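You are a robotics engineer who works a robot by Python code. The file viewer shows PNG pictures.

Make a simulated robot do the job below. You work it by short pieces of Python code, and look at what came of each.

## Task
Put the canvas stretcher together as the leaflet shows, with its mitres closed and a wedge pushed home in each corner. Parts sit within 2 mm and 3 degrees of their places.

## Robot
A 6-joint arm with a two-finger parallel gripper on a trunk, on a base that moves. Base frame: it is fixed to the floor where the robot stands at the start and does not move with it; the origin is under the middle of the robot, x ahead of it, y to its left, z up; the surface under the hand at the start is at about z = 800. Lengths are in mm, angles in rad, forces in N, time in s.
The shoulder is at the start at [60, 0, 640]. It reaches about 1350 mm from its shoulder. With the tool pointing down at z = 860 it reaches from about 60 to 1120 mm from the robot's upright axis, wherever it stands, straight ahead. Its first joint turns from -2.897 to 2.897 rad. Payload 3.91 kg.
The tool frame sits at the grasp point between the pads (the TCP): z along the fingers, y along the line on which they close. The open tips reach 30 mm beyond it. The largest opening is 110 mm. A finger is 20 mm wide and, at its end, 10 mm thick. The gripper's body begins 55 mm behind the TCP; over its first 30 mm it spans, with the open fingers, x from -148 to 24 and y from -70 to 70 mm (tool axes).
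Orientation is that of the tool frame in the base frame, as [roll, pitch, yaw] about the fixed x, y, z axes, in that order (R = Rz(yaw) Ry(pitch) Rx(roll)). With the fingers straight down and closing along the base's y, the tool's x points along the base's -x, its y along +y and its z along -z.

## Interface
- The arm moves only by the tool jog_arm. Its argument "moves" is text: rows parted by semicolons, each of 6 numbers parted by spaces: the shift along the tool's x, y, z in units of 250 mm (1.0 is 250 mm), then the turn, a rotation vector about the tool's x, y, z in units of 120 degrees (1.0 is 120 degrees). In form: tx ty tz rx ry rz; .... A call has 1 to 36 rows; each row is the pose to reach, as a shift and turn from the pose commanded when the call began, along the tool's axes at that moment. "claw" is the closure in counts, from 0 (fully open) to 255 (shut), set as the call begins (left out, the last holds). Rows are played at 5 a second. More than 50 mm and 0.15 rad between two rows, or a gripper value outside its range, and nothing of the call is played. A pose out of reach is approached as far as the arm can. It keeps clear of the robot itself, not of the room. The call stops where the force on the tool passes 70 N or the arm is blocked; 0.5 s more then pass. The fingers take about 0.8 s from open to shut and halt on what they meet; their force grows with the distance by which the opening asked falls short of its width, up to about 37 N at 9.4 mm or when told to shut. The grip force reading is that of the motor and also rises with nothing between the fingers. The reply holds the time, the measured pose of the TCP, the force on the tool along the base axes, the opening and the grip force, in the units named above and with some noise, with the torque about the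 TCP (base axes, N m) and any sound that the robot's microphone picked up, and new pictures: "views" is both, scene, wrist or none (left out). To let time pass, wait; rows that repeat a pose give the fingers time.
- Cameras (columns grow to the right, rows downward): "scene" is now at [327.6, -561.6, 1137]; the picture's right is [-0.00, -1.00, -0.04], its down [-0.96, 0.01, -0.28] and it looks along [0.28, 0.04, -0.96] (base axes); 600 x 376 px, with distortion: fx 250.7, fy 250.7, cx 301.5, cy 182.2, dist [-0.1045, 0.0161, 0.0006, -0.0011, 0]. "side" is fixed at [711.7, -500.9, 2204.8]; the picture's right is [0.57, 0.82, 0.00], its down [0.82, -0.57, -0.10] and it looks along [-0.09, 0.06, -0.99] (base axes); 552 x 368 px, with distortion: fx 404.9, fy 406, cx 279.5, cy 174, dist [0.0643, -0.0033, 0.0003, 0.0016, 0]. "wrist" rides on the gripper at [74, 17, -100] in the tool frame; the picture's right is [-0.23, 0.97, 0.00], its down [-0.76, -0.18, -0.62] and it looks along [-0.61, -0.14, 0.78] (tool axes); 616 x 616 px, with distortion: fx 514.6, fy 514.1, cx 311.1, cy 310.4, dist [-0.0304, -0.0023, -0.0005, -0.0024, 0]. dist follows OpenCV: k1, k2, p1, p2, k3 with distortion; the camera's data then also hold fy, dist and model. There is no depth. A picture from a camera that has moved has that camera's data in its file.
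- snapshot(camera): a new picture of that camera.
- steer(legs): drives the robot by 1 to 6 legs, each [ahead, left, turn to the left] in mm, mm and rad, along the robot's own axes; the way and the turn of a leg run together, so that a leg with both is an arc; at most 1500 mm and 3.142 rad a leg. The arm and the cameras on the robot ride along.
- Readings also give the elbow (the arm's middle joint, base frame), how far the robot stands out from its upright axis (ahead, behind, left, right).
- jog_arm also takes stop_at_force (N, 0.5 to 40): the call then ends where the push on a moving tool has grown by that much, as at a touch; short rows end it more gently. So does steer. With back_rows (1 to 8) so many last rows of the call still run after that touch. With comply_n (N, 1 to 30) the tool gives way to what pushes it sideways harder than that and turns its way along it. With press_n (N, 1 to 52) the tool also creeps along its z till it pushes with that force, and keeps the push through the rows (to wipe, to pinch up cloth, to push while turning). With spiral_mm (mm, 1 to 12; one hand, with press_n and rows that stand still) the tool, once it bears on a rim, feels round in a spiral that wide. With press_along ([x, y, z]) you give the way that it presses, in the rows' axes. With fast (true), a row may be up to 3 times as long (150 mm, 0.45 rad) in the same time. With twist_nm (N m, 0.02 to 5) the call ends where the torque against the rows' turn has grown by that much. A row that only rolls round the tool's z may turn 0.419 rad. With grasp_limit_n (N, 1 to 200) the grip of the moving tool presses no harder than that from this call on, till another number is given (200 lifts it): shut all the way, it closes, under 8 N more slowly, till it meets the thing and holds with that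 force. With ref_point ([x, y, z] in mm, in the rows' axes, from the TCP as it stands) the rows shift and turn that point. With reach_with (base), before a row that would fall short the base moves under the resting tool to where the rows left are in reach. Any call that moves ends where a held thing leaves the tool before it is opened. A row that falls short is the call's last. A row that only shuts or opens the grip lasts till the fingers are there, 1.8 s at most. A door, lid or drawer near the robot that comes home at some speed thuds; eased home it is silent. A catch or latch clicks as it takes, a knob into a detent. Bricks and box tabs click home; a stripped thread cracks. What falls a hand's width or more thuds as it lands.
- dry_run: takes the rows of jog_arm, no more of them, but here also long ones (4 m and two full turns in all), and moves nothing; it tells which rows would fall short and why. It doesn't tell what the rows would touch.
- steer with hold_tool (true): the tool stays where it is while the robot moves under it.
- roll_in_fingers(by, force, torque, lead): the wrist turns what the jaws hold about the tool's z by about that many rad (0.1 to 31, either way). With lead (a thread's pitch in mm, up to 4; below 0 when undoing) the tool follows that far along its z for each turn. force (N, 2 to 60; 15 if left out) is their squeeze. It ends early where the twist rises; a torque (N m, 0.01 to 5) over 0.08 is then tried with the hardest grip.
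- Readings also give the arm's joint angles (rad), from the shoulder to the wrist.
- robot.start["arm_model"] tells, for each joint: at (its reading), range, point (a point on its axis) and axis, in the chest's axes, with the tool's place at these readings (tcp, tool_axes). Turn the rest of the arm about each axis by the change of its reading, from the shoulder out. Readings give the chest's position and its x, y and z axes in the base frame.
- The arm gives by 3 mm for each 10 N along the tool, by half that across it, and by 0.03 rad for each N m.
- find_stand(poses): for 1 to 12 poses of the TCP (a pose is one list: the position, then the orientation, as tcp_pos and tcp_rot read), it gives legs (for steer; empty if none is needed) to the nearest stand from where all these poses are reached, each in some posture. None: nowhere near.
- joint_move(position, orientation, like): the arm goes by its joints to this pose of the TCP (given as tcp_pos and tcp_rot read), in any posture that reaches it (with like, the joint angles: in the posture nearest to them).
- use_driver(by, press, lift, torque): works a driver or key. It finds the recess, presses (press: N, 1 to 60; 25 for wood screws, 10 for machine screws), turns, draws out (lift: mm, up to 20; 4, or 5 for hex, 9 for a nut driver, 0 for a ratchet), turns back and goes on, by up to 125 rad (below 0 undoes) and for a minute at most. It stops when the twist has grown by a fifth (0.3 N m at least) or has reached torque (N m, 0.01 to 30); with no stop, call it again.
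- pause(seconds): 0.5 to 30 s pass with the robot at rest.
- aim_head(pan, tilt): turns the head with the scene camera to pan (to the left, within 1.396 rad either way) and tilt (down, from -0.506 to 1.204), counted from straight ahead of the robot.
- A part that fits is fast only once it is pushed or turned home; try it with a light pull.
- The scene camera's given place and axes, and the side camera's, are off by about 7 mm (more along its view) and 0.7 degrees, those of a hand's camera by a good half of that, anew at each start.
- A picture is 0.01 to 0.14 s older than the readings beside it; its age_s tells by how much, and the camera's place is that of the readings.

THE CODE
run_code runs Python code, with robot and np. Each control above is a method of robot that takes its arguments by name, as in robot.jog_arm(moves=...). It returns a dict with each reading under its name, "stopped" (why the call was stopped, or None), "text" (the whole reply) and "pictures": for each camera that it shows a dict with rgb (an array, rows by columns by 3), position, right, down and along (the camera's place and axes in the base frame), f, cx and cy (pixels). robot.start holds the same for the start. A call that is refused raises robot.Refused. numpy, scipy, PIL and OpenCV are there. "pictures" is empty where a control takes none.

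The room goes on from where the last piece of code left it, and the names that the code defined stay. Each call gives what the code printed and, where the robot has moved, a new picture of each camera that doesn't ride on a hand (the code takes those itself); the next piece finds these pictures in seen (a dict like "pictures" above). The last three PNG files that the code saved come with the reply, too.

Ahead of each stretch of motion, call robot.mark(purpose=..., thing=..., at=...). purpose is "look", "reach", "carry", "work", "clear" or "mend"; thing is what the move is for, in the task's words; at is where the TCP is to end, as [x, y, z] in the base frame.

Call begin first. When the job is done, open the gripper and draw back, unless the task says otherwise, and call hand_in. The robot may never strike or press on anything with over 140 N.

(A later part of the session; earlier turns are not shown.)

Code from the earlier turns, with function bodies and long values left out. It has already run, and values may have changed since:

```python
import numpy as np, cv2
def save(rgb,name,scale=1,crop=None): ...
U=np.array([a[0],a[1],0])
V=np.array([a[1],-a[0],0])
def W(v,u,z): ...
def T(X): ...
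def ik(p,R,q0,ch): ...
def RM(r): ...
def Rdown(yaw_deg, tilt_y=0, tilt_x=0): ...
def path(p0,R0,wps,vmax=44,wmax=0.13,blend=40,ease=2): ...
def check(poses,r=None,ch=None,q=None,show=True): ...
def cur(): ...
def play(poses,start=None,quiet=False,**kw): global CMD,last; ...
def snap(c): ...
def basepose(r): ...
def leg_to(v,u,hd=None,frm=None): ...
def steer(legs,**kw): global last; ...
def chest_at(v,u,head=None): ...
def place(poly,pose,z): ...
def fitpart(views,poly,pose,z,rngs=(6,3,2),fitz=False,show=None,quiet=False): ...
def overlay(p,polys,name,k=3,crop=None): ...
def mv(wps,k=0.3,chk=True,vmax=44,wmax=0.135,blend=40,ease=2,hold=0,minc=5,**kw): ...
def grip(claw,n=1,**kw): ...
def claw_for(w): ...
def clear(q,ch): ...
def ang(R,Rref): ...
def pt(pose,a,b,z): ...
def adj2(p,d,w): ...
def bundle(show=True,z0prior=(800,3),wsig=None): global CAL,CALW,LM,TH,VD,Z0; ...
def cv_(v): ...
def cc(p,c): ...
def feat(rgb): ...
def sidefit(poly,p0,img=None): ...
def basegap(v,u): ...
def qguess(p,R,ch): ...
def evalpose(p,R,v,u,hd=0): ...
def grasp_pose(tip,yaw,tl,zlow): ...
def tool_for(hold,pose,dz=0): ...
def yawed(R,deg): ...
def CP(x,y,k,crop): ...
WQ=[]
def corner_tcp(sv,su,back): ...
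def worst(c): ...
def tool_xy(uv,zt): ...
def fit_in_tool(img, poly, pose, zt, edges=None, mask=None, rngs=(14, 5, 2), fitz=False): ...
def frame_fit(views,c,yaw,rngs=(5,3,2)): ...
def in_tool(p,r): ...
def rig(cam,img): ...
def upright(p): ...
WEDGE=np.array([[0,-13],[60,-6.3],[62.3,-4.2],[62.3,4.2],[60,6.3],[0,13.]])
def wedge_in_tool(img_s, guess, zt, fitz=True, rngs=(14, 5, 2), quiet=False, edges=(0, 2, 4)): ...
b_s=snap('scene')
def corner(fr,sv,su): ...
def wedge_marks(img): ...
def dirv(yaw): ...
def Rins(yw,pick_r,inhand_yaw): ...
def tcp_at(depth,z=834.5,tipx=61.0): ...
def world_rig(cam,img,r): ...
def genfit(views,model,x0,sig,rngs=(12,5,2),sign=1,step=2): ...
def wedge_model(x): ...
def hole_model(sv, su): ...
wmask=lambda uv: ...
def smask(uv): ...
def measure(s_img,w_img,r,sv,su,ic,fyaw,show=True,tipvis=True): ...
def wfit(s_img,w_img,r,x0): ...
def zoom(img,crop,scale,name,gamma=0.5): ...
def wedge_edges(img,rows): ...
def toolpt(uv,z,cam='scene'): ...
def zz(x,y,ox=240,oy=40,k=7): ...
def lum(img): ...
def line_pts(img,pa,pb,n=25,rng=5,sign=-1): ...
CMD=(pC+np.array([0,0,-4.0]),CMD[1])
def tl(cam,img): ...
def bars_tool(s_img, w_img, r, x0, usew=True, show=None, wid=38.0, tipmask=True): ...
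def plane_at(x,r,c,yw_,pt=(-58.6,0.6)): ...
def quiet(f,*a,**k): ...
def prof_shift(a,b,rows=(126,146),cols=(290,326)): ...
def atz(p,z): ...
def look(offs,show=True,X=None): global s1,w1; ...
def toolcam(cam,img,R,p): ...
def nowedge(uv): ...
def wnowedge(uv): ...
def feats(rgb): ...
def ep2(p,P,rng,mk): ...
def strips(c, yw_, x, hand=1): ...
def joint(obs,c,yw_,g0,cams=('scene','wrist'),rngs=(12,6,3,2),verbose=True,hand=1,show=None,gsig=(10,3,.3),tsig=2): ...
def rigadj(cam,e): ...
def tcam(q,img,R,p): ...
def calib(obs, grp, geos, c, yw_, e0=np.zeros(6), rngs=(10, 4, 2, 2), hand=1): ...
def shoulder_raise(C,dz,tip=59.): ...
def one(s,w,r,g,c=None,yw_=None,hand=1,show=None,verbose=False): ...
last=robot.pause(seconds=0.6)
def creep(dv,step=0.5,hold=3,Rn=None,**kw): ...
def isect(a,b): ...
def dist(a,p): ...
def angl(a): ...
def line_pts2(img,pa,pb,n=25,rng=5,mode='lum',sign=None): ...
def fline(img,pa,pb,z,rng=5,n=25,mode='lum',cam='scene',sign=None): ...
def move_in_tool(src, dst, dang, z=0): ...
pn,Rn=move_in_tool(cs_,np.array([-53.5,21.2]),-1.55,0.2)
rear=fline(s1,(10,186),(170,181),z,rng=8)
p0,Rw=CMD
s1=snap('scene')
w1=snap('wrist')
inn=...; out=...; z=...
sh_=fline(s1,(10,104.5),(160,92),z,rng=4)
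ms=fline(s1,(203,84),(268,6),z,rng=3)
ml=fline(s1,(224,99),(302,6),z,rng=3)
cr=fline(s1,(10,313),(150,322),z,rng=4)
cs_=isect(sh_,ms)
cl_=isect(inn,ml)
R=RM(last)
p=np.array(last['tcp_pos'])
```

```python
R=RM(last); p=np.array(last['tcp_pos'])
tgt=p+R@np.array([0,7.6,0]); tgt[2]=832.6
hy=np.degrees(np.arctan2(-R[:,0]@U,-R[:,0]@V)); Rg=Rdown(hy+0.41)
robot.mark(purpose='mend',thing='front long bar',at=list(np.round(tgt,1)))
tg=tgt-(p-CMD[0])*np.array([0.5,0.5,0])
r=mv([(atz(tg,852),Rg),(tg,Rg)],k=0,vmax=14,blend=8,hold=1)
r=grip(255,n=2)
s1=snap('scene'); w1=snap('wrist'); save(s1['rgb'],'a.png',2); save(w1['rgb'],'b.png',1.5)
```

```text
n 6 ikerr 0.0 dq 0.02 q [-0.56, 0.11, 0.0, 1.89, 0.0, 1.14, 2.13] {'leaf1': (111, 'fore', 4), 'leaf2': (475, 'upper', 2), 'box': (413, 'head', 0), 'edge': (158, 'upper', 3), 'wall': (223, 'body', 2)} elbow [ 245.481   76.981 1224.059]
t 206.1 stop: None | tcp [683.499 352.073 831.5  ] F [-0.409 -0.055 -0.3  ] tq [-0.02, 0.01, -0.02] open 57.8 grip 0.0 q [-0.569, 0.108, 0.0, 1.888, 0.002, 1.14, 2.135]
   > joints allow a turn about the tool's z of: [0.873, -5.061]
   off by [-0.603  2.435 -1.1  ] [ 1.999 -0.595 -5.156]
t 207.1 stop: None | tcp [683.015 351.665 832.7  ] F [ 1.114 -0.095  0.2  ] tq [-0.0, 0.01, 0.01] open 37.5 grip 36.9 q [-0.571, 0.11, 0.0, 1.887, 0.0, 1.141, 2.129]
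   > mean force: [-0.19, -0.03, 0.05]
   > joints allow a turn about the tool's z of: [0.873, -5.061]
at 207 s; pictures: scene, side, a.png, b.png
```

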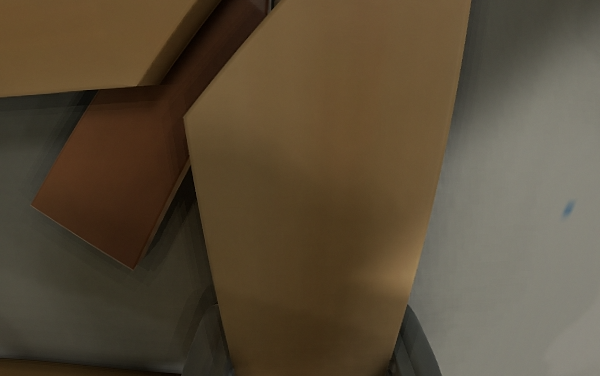

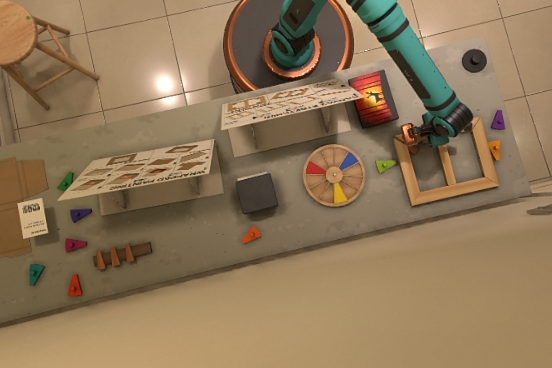

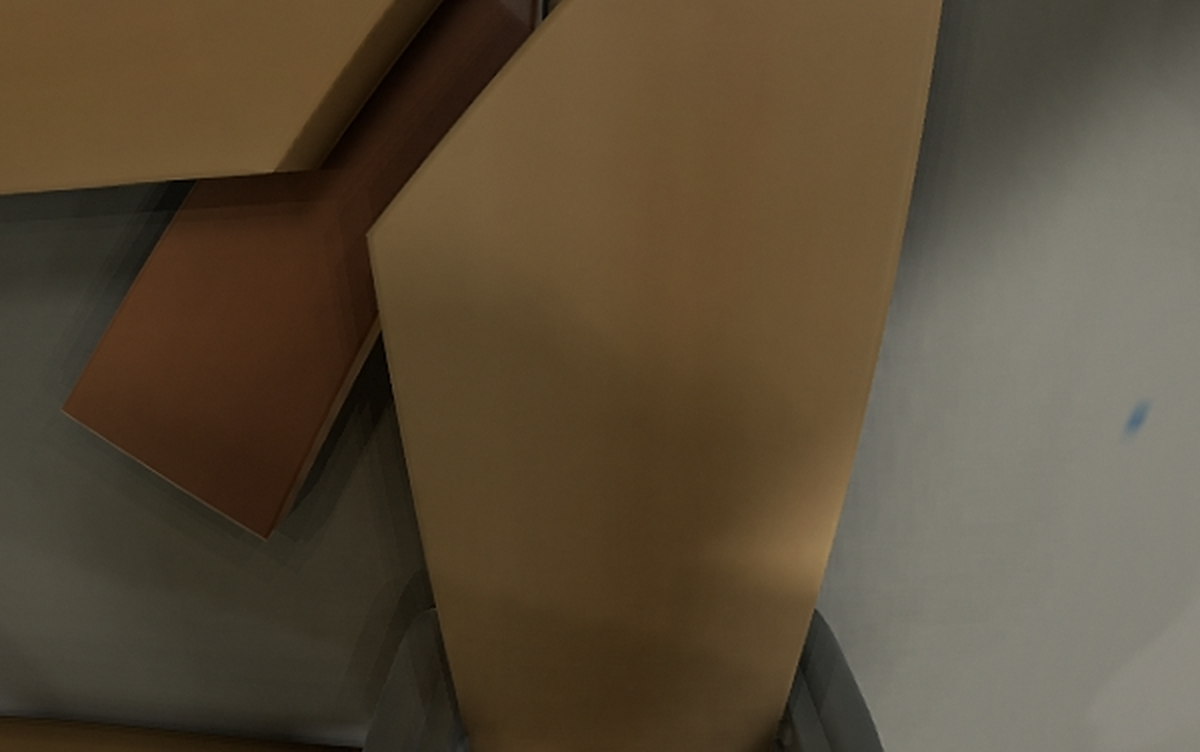

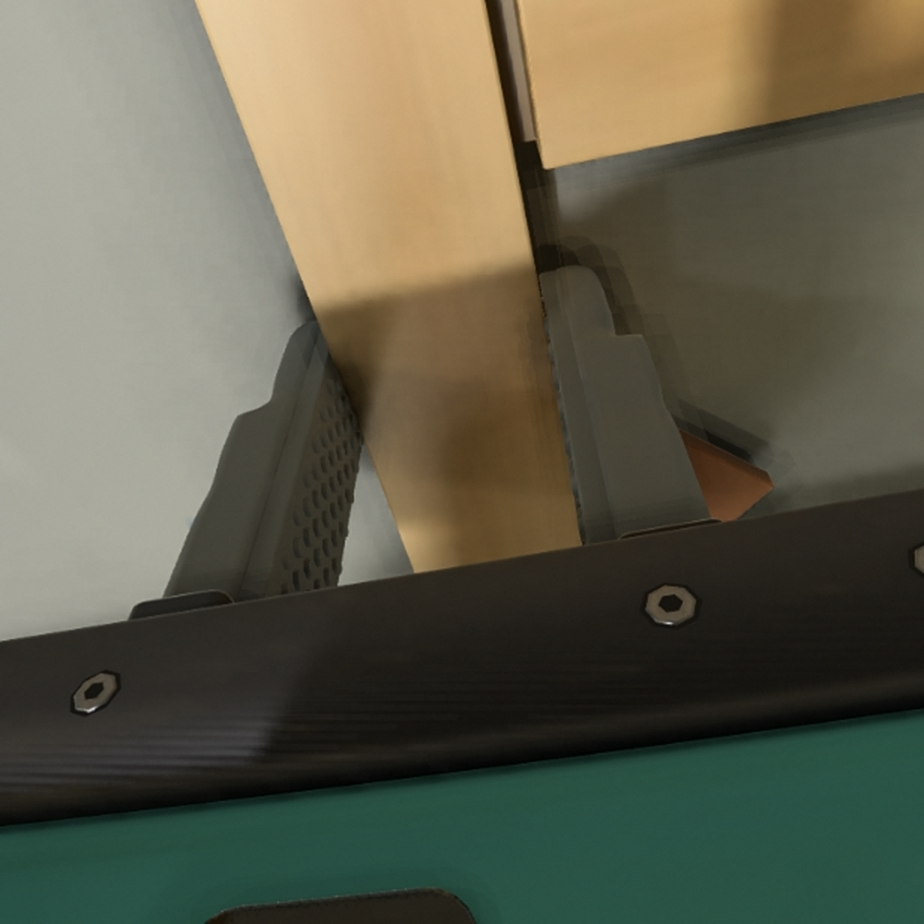

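```python
z=15.0
for it in range(2):
    inn=fline(s1,(193,175),(217,295),z,mode='f',rng=3); out=fline(s1,(468,10),(410,290),z,mode='f'); wd=abs(dist(inn,out[0])); z=(z+20.96)*38/wd-20.96
sh_=fline(s1,(5,96.5),(85,90),z,rng=3); sh2=fline(s1,(5,96.5),(130,87),z,rng=3); ml=fline(s1,(190,110),(265,18),z,rng=3)
print(z,[(np.round(q[0],2),round(angl(q),2),round(q[2],3)) for q in (inn,out,sh_,sh2,ml)])
cl_=isect(inn,ml); cs_=toolpt([(136.5,85.7)],z)[0,:2]; print(cl_,cs_)
# cross bar in the wrist picture
cw=fline(w1,(380,107),(600,65),z,rng=4,cam='wrist'); iw=fline(w1,(328,10),(357,170),z,rng=4,cam='wrist'); print(angl(cw),angl(iw),cw[2],iw[2],[dist(iw,q[:2]) for q in toolpt([(362,111.5),(345.5,2)],z,'wrist')])
zoom(s1,(100,40,240,160),8,'a.png',0.5)
```

```text
13.958601829977304 [(array([-42.4 ,  19.45]), np.float64(0.23), np.float64(0.01)), (array([-55.81, -18.6 ]), np.float64(0.18), np.float64(0.022)), (array([-66.94,  40.07]), np.float64(-90.52), np.float64(0.019)), (array([-66.97,  36.37]), np.float64(-90.48), np.float64(0.017)), (array([-69.38,  12.66]), np.float64(-134.78), np.float64(0.004))]
[-62.72   19.373] [-67.106  25.299]
91.1389458850145 -179.6971705812929 0.017179569795680704 0.010322038184895436 [np.float64(-3.9694047911256805), np.float64(-4.350662743627074)]
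at 207 s; pictures: a.png
```

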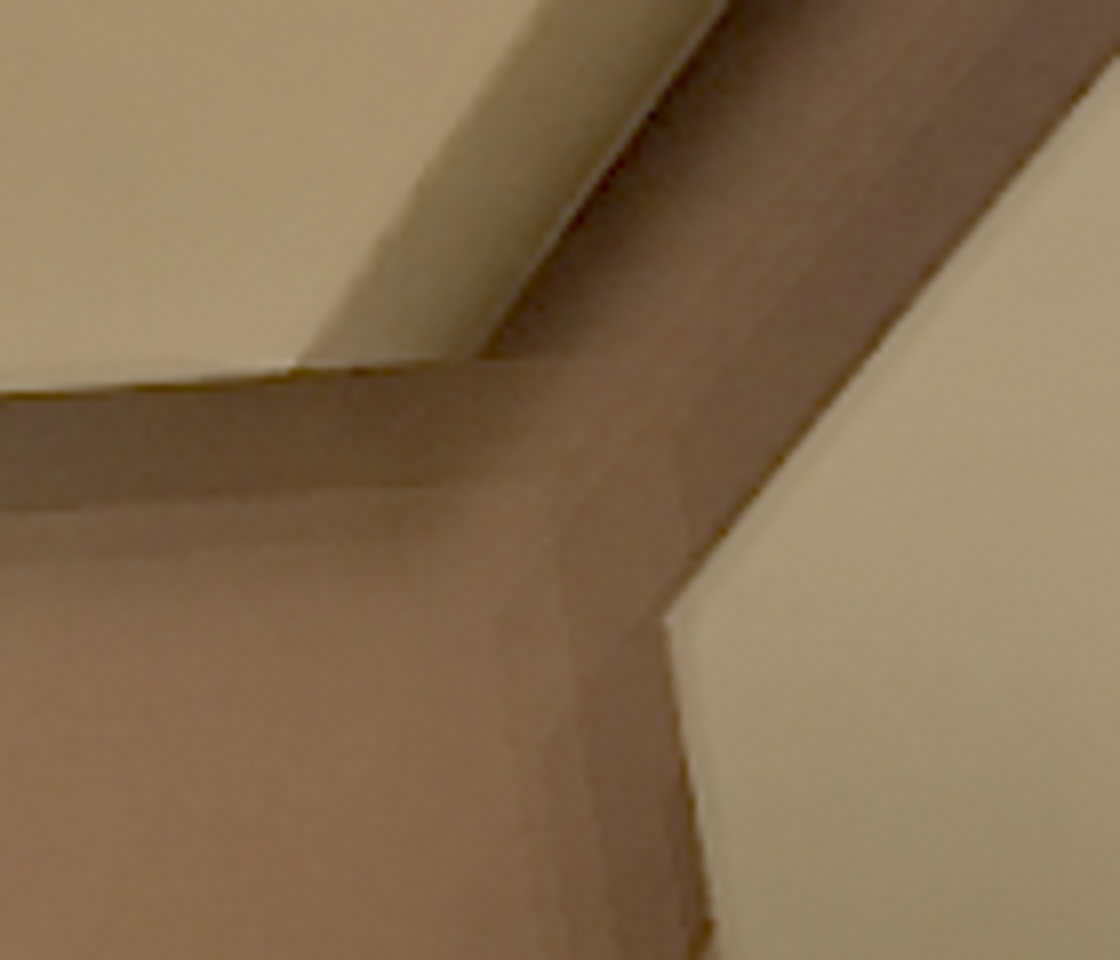

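```python
pn,Rn=move_in_tool(cl_,cs_+np.array([0.35,-0.45]),-0.7,-0.5); print(T(pn)-T(CMD[0]))
robot.mark(purpose='mend',thing='front long bar',at=list(np.round(pn,1)))
r=creep(pn-CMD[0],step=1.2,hold=3,Rn=Rn)
s1=snap('scene'); w1=snap('wrist'); save(s1['rgb'],'a.png',2); save(w1['rgb'],'b.png',1.5)
```

```text
[ 4.718 -4.269 -0.5  ]
t 209.0 stop: None | tcp [687.258 347.217 833.   ] F [-0.927  0.708  0.2  ] tq [-0.03, -0.04, 0.03] open 37.5 grip 36.3 q [-0.559, 0.113, 0.0, 1.883, 0.0, 1.141, 2.107]
   > mean force: [-0.6, 0.53, 0.88]
   > joints allow a turn about the tool's z of: [0.873, -5.061]
at 209 s; pictures: scene, side, a.png, b.png
```

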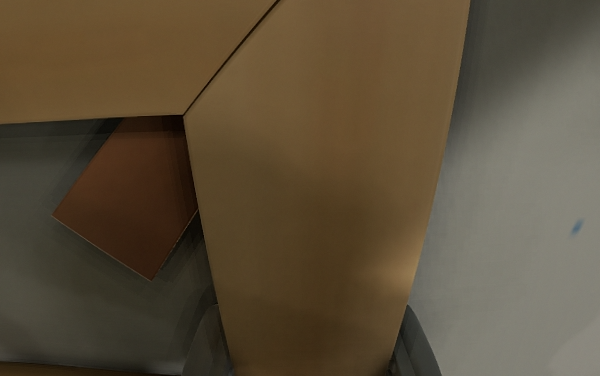

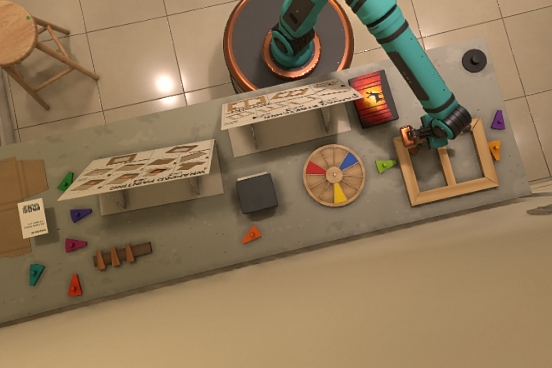

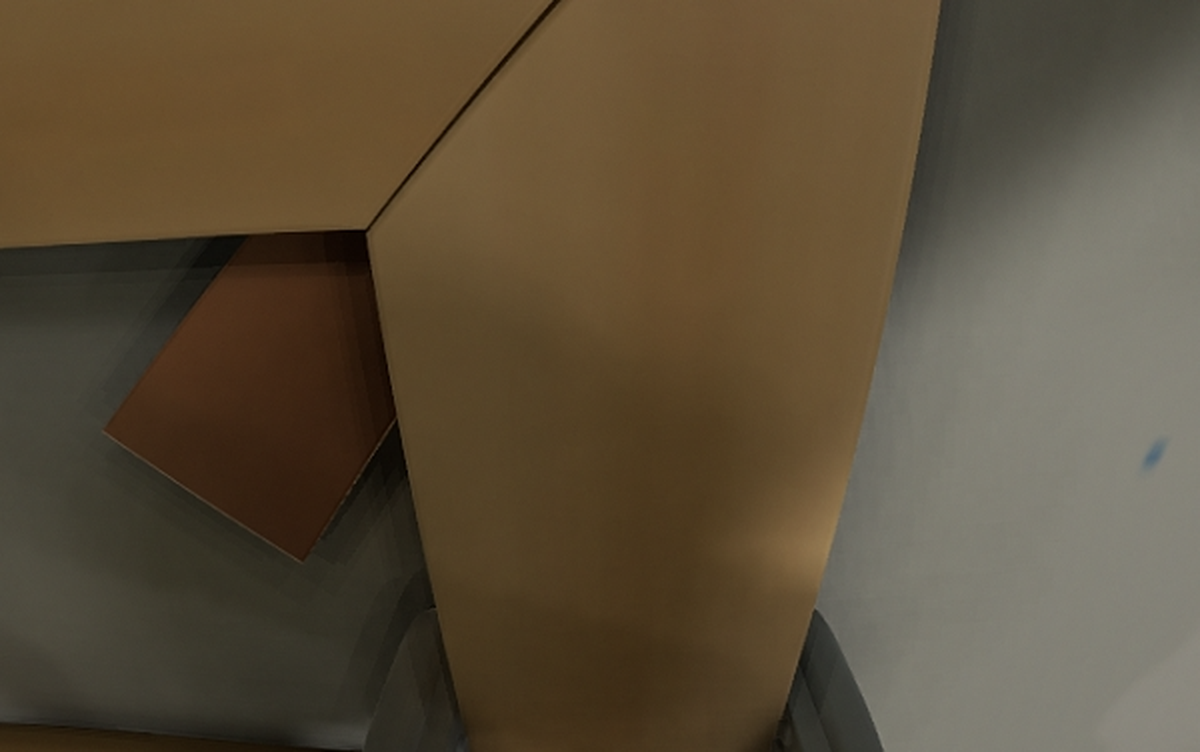

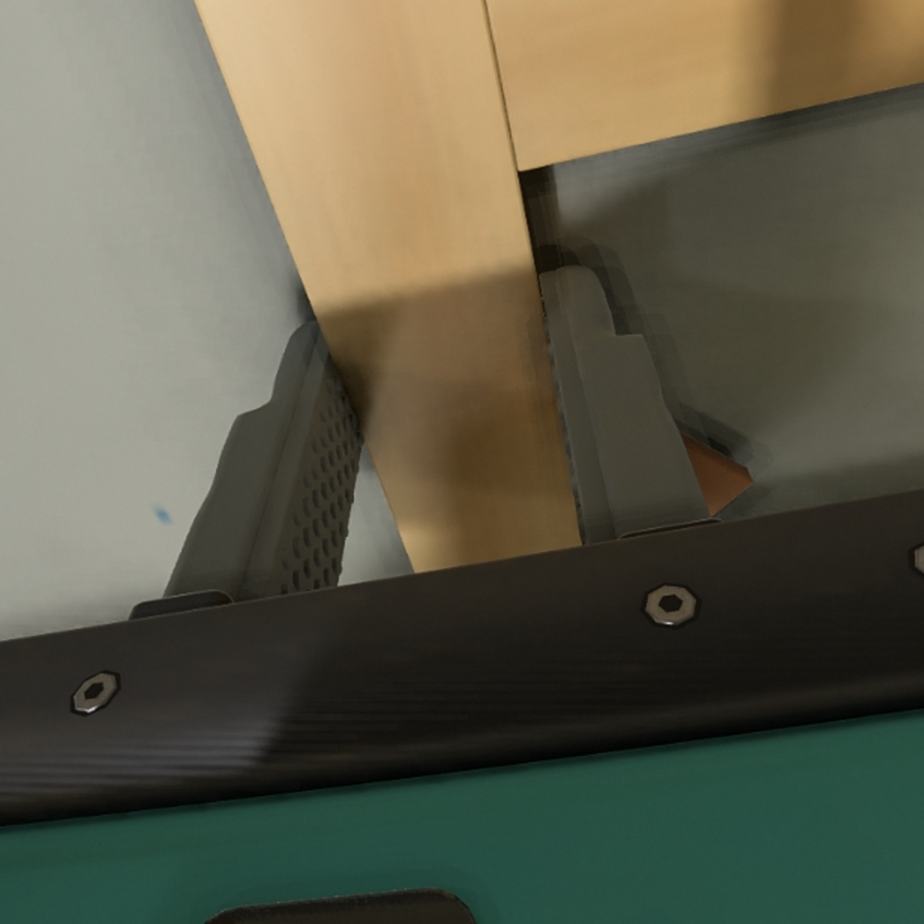

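```python
s19,w19,r19=s1,w1,last
inn=fline(s1,(193,175),(217,295),z,mode='f',rng=3); sh_=fline(s1,(5,124),(110,118.3),z,rng=3); cn=isect(inn,sh_); print(angl(inn),angl(sh_),cn)
for zw in (20,21,22):
    e1=fline(s1,(115,125),(58,207),zw,mode='f',rng=4); e2=fline(s1,(60,221),(145,277),zw,mode='f',rng=4); e3=fline(s1,(156,271),(190,215),zw,mode='f',rng=3)
    a,b=isect(e1,e2),isect(e2,e3); m=(a+b)/2; dg=np.array([np.cos(np.radians(45+angl(inn))),np.sin(np.radians(45+angl(inn)))])
    print(zw,'width %.2f'%np.linalg.norm(a-b),'out %.2f'%((m-cn)@dg),'side %.2f'%((m-cn)@np.array([-dg[1],dg[0]])),np.round([angl(e1),angl(e2),angl(e3)],1))
```

```text
0.22980450165617772 -90.11046567317013 [-62.994  19.382]
20 width 25.14 out 39.29 side -1.60 [  49.7  -46.8 -142.5]
21 width 25.76 out 40.61 side -1.43 [  49.7  -46.8 -142.5]
22 width 26.37 out 41.93 side -1.27 [  49.7  -46.8 -142.5]
at 209 s; pictures: none, as the robot has not moved
```

```python
robot.mark(purpose='clear',thing='front long bar',at=list(np.round(CMD[0]+np.array([0,0,30]),1)))
p0,Rw=CMD
r=play([(p0,Rw),(p0+np.array([0,0,1.]),Rw)],start=CMD,claw=claw_for(54))
robot.mark(purpose='reach',thing='wedge 2',at=list(np.round(W(805,305,1035),1)))
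r=mv([(atz(p0,875),Rw),(W(805,305,1035),Rdown(-100))],k=0.3,blend=30)
s1=snap('scene'); w1=snap('wrist'); save(s1['rgb'],'a.png',3); save(w1['rgb'],'b.png',1.5)
```

```text
t 209.9 stop: None | tcp [688.164 345.748 832.1  ] F [ 0.575 -0.094 -0.3  ] tq [0.0, -0.01, 0.0] open 53.5 grip 0.0 q [-0.559, 0.113, 0.0, 1.883, 0.0, 1.145, 2.107]
   > joints allow a turn about the tool's z of: [0.873, -5.061]
n 8 ikerr 0.0 dq 0.09 q [-0.42, 0.2, 0.0, 1.4, 0.0, 1.54, 2.16] {'leaf1': (110, 'fore', 0), 'leaf2': (464, 'upper', 7), 'box': (399, 'head', 4), 'edge': (137, 'upper', 7), 'wall': (100, 'body', 7)} elbow [ 302.815   84.747 1210.931]
t 212.0 stop: None | tcp [ 804.84   306.671 1036.2  ] F [ 0.28   0.649 -0.7  ] tq [-0.02, -0.01, -0.01] open 53.5 grip 0.1 q [-0.428, 0.202, 0.0, 1.393, -0.002, 1.543, 2.161]
   > joints allow a turn about the tool's z of: [0.698, -5.061]
   off by [-0.16   1.671  1.2  ] [-1.086 -0.414  6.951]
at 212 s; pictures: scene, side, a.png, b.png
```

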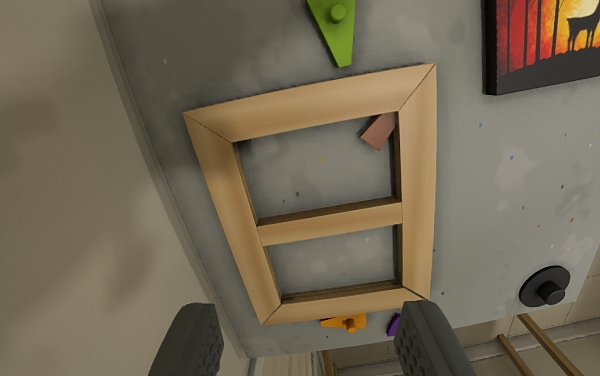

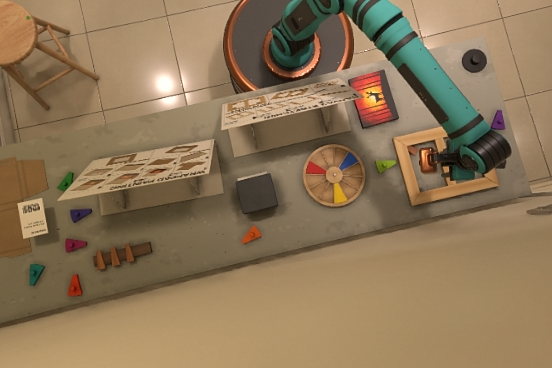

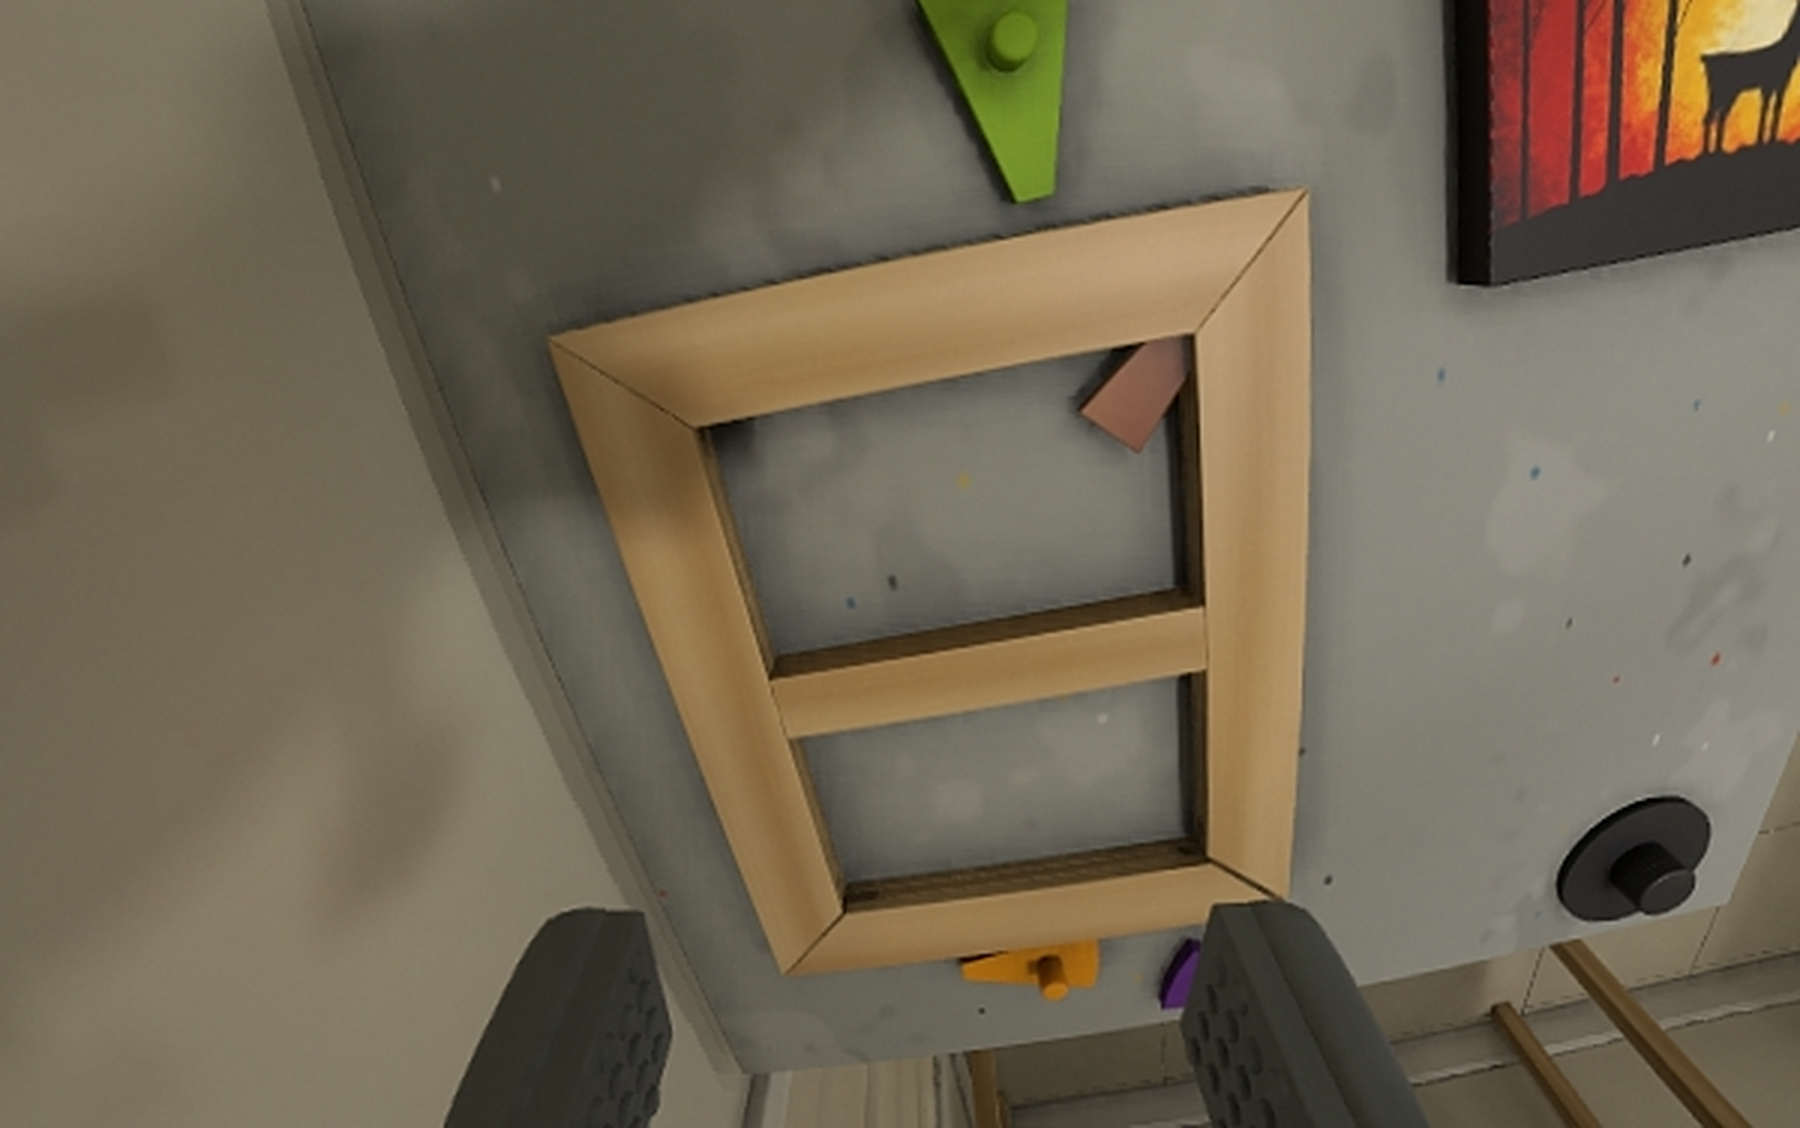

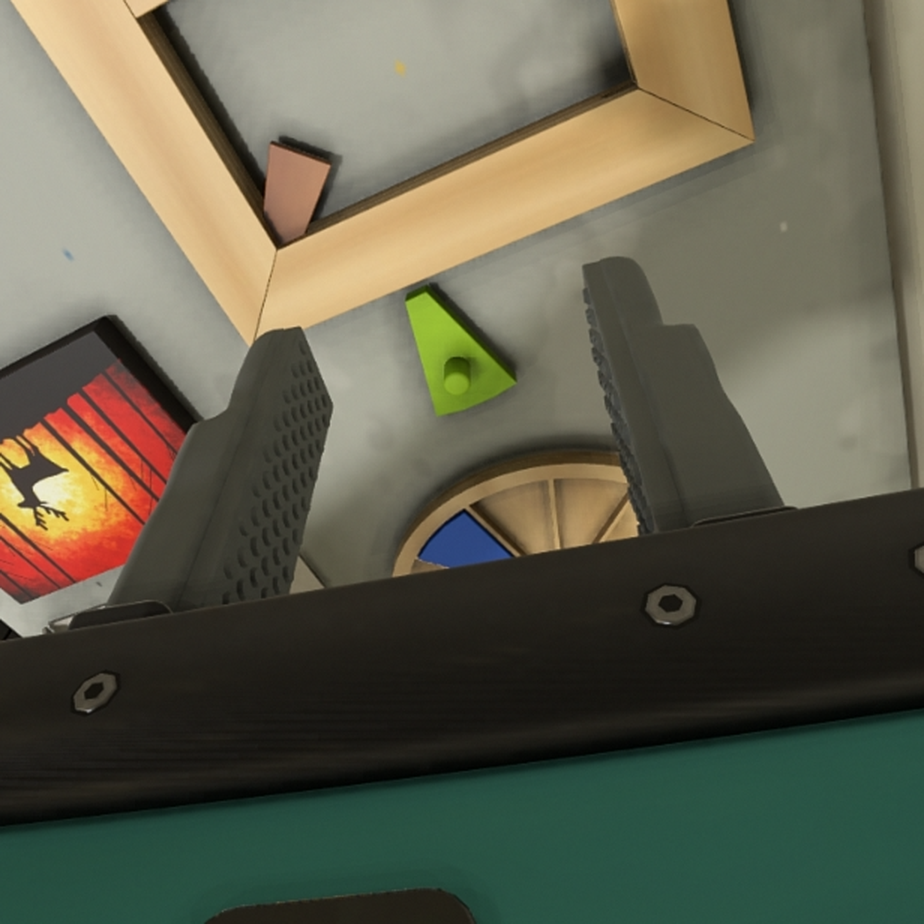

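```python
ov1=(s1,w1,last)
FF=frame_fit([(world_rig('scene',s1,last),smask),(world_rig('wrist',w1,last),wmask)],(787,396),0.7)
for sv,su in ((-1,-1),(1,-1),(1,1),(-1,1)): print(sv,su,corner(FF,sv,su))
print(WQ, last['joint angles'], basepose(last))
def simulate(base,start,wps,**kw):
    ch=chest_at(*base); q,e=ik(start[0],start[1],np.array(last['joint angles']),ch); ps=path(start[0],start[1],wps,**kw); return check(ps,ch=ch,q=q)
for bu in (-500,-520,-540):
    b0=T(np.r_[basepose(last)[0],0]); st=(CMD[0]+W(90,bu,0)-W(b0[0],b0[1],0),CMD[1]); u=WQ[1][1]
    print(bu); simulate((90,bu),st,[(W(845,-500,1020),Rdown(-125)),(W(865,u+25,985),Rdown(-150)),(W(881,u,882),Rdown(-178.6)),(W(882,u,838.5),Rdown(-178.6))])
for bu in np.arange(0,-541,-60):
    ch=chest_at(90,bu); print(bu,clear(np.array(last['joint angles']),ch))
```

```text
rear [890.67, 397.28] yaw 0.91 | front [687.84, 394.79] yaw 0.65 | right [788.62, 264.14] yaw 1.19 | left [785.47, 530.45] yaw -1.21 | cross [786.98, 396.96] yaw 0.92 | 
 width 266.31 depth 202.83
-1 -1 (array([708.123, 281.47 ]), np.float64(-134.07944415122722))
1 -1 (array([873.46, 284.91]), np.float64(-43.94728385300697))
1 1 (array([869.877, 509.664]), np.float64(44.85354877413291))
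-1 1 (array([705.498, 513.126]), np.float64(134.72138847591268))
[(np.float64(882.0498497301518), np.float64(-663.9683992469293), np.float64(180.88035798975898)), (np.float64(883.3858818298481), np.float64(-712.0721838838549), np.float64(180.3883089307895)), (np.float64(884.8093123348513), np.float64(-760.4928342383298), np.float64(180.19313239097755)), (np.float64(886.1051471339063), np.float64(-808.3349984099191), np.float64(180.23798294484868))] [-0.428, 0.202, 0.0, 1.393, -0.002, 1.543, 2.161] (array([ 91.093, -19.364]), np.float64(-0.38503728274812776))
-500
n 18 ikerr 0.0 dq 0.12 q [0.28, 0.33, 0.0, 1.59, 0.0, 1.22, 2.83] {'leaf1': (139, 'fore', 0), 'leaf2': (10, 'fore', 17), 'box': (115, 'fing', 3), 'edge': (109, 'upper', 17), 'wall': (9, 'cam', 15)} elbow [ 373.196 -563.355 1186.875]
-520
n 18 ikerr 0.0 dq 0.12 q [0.26, 0.32, 0.0, 1.61, 0.0, 1.22, 2.86] {'leaf1': (141, 'fore', 0), 'leaf2': (10, 'fore', 17), 'box': (116, 'fing', 3), 'edge': (110, 'upper', 17), 'wall': (9, 'cam', 15)} elbow [ 370.13  -576.409 1188.895]
-540
n 17 ikerr 0.0 dq 0.12 q [0.23, 0.31, 0.0, 1.62, 0.0, 1.22, 2.88] {'leaf1': (145, 'fore', 0), 'leaf2': (11, 'fore', 16), 'box': (117, 'fing', 2), 'edge': (112, 'upper', 16), 'wall': (9, 'cam', 14)} elbow [ 367.303 -589.687 1190.687]
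0 {'leaf1': (156, 'fore'), 'leaf2': (455, 'upper'), 'box': (402, 'head'), 'edge': (140, 'upper'), 'wall': (108, 'body')}
-60 {'leaf1': (143, 'fore'), 'leaf2': (411, 'upper'), 'box': (349, 'head'), 'edge': (140, 'upper'), 'wall': (108, 'body')}
-120 {'leaf1': (142, 'fore'), 'leaf2': (371, 'upper'), 'box': (300, 'head'), 'edge': (140, 'upper'), 'wall': (109, 'body')}
-180 {'leaf1': (142, 'fore'), 'leaf2': (337, 'upper'), 'box': (255, 'head'), 'edge': (140, 'upper'), 'wall': (109, 'body')}
-240 {'leaf1': (142, 'fore'), 'leaf2': (302, 'head'), 'box': (217, 'head'), 'edge': (140, 'upper'), 'wall': (110, 'body')}
-300 {'leaf1': (142, 'fore'), 'leaf2': (243, 'head'), 'box': (191, 'head'), 'edge': (140, 'upper'), 'wall': (111, 'body')}
-360 {'leaf1': (142, 'fore'), 'leaf2': (186, 'head'), 'box': (173, 'fing'), 'edge': (140, 'upper'), 'wall': (111, 'body')}
-420 {'leaf1': (141, 'fore'), 'leaf2': (130, 'head'), 'box': (140, 'fing'), 'edge': (140, 'upper'), 'wall': (112, 'body')}
-480 {'leaf1': (141, 'fore'), 'leaf2': (81, 'head'), 'box': (127, 'fing'), 'edge': (140, 'upper'), 'wall': (113, 'body')}
-540 {'leaf1': (145, 'fore'), 'leaf2': (58, 'head'), 'box': (126, 'fing'), 'edge': (140, 'upper'), 'wall': (113, 'body')}
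at 212 s; pictures: none, as the robot has not moved
```

```python
u=WQ[1][1]
robot.mark(purpose='reach',thing='wedge 2',at=list(np.round(W(882,u,882),1)))
steer([leg_to(90,-505)]); CMD=cur(); print(last['head pan, tilt'])
wps=[(W(845,-500,1020),Rdown(-125)),(W(865,u+25,985),Rdown(-150)),(W(880,u,915),Rdown(-175)),(W(881,u,882),Rdown(-178.6))]
q=check(path(CMD[0],CMD[1],wps))
```

```text
t 215.1 stop: None | tcp [ 799.497 -193.34  1034.7  ] F [-0.446  0.038 -0.2  ] tq [-0.02, 0.0, 0.0] open 53.5 grip 0.1 q [-0.428, 0.202, 0.0, 1.393, -0.002, 1.543, 2.161]
base [  90.88  -495.064    0.   ] head 0.5 [-101.3, -491.6, -0.369]
[0.0, 0.4]
n 18 ikerr 0.0 dq 0.12 q [0.3, 0.31, 0.0, 1.54, 0.0, 1.29, 2.82] {'leaf1': (139, 'fore', 0), 'leaf2': (36, 'fore', 17), 'box': (116, 'fing', 3), 'edge': (112, 'upper', 17), 'wall': (9, 'cam', 15)} elbow [ 364.997 -555.955 1191.443]
at 215 s; pictures: scene, side
```

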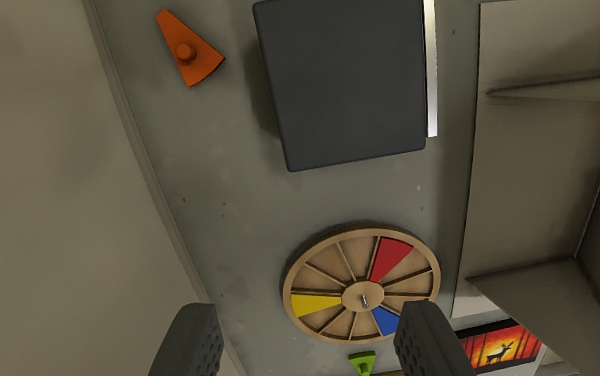

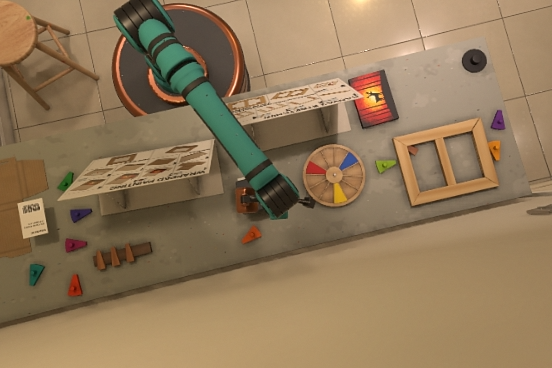

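```python
r=mv(wps,k=0.3,chk=False,claw=claw_for(36),hold=1)
s1=snap('scene'); w1=snap('wrist'); a2=(s1,w1,last)
res=fitpart([(world_rig('scene',s1,last),[0,2,4,5],lambda uv: smask(uv) or 272<uv[0]<350)],WEDGE,(883.4,-712,181),816.0,rngs=(14,5,2)); print(res)
overlay(world_rig('scene',s1,last),[place(WEDGE,res,816.0)],'a.png',2); overlay(world_rig('wrist',w1,last),[place(WEDGE,res,816.0)],'b.png',2,(0,0,616,420))
```

```text
t 219.5 stop: None | tcp [ 881.776 -713.199  880.2  ] F [0.335 0.241 0.5  ] tq [0.0, 0.02, 0.01] open 35.6 grip 0.1 q [0.298, 0.302, 0.0, 1.543, 0.002, 1.297, 2.826]
   > joints allow a turn about the tool's z of: [0.175, -5.76]
   off by [ 0.776 -1.127 -1.8  ] [2.566 1.067 2.779]
pose [884.93, -713.28, 181.7] z 816.0 n [[14, 0, 1, 0, 14, 6]] med res 0.12
[ 884.928 -713.278  181.699]
at 220 s; pictures: scene, side, a.png, b.png
```

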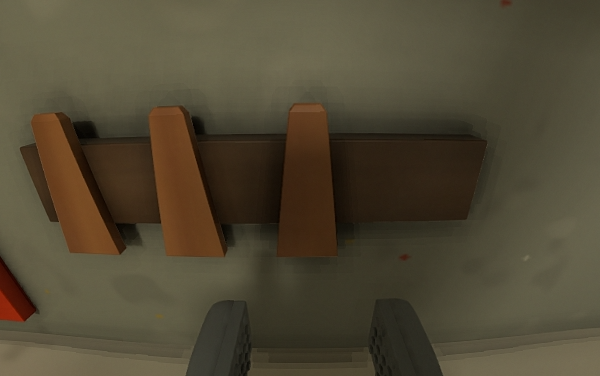

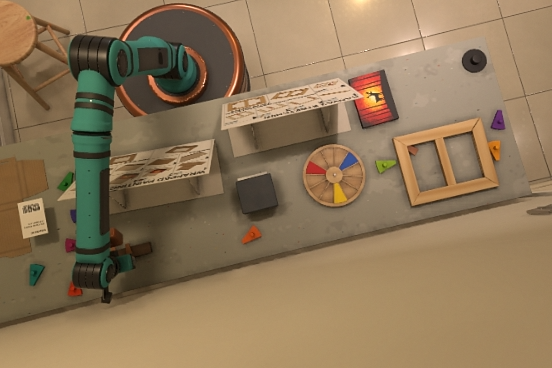

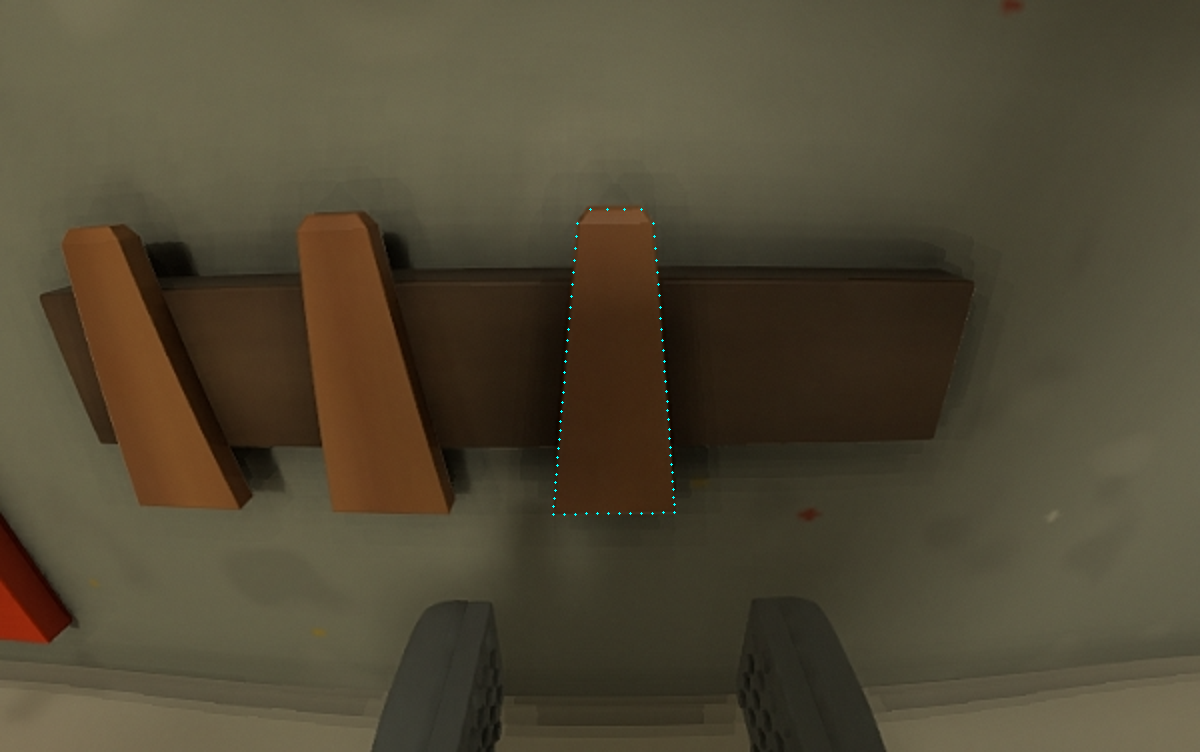

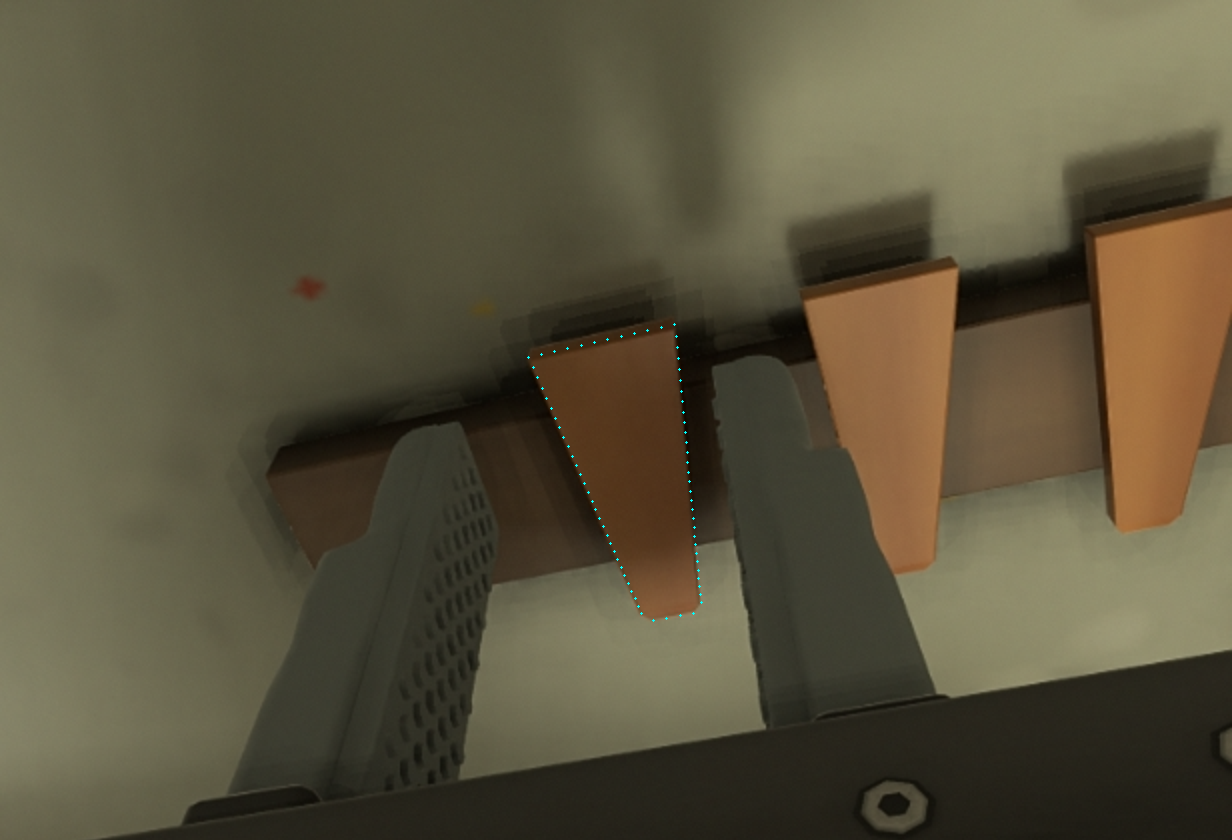

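```python
R=RM(last); p=np.array(last['tcp_pos']); hy=np.degrees(np.arctan2(-R[:,0]@U,-R[:,0]@V))%360; print(hy)
tgt=W(res[0],res[1],838.4)+dirv(res[2])*2.0
tg=tgt-(p-CMD[0])*np.array([0.5,0.5,0.3]); Rg=Rdown(res[2]-0.2-360)
robot.mark(purpose='reach',thing='wedge 2',at=list(np.round(tgt,1)))
r=mv([(atz(tg,858),Rg),(tg,Rg)],k=0,vmax=14,blend=8,hold=2)
s1=snap('scene'); w1=snap('wrist'); b2=(s1,w1,last)
save(np.hstack([b_s['rgb'],s1['rgb']]),'a.png',1.6); save(w1['rgb'],'b.png',1.5)
```

```text
181.55928198591764
n 8 ikerr 0.0 dq 0.02 q [0.3, 0.32, 0.0, 1.6, 0.0, 1.22, 2.82] {'leaf1': (225, 'upper', 4), 'leaf2': (11, 'fore', 5), 'box': (333, 'body', 4), 'edge': (107, 'upper', 4), 'wall': (8, 'cam', 2)} elbow [ 375.098 -560.381 1187.515]
t 221.2 stop: None | tcp [ 882.098 -710.488  837.1  ] F [0.316 0.018 0.2  ] tq [-0.02, -0.04, -0.01] open 35.6 grip 0.0 q [0.295, 0.319, 0.0, 1.597, 0.002, 1.223, 2.827]
   > mean force: [0.01, 0.14, -0.11]
   > joints allow a turn about the tool's z of: [0.175, -5.76]
   off by [-0.559  2.454 -1.678] [2.565 1.069 1.058]
at 221 s; pictures: scene, side, a.png, b.png
```

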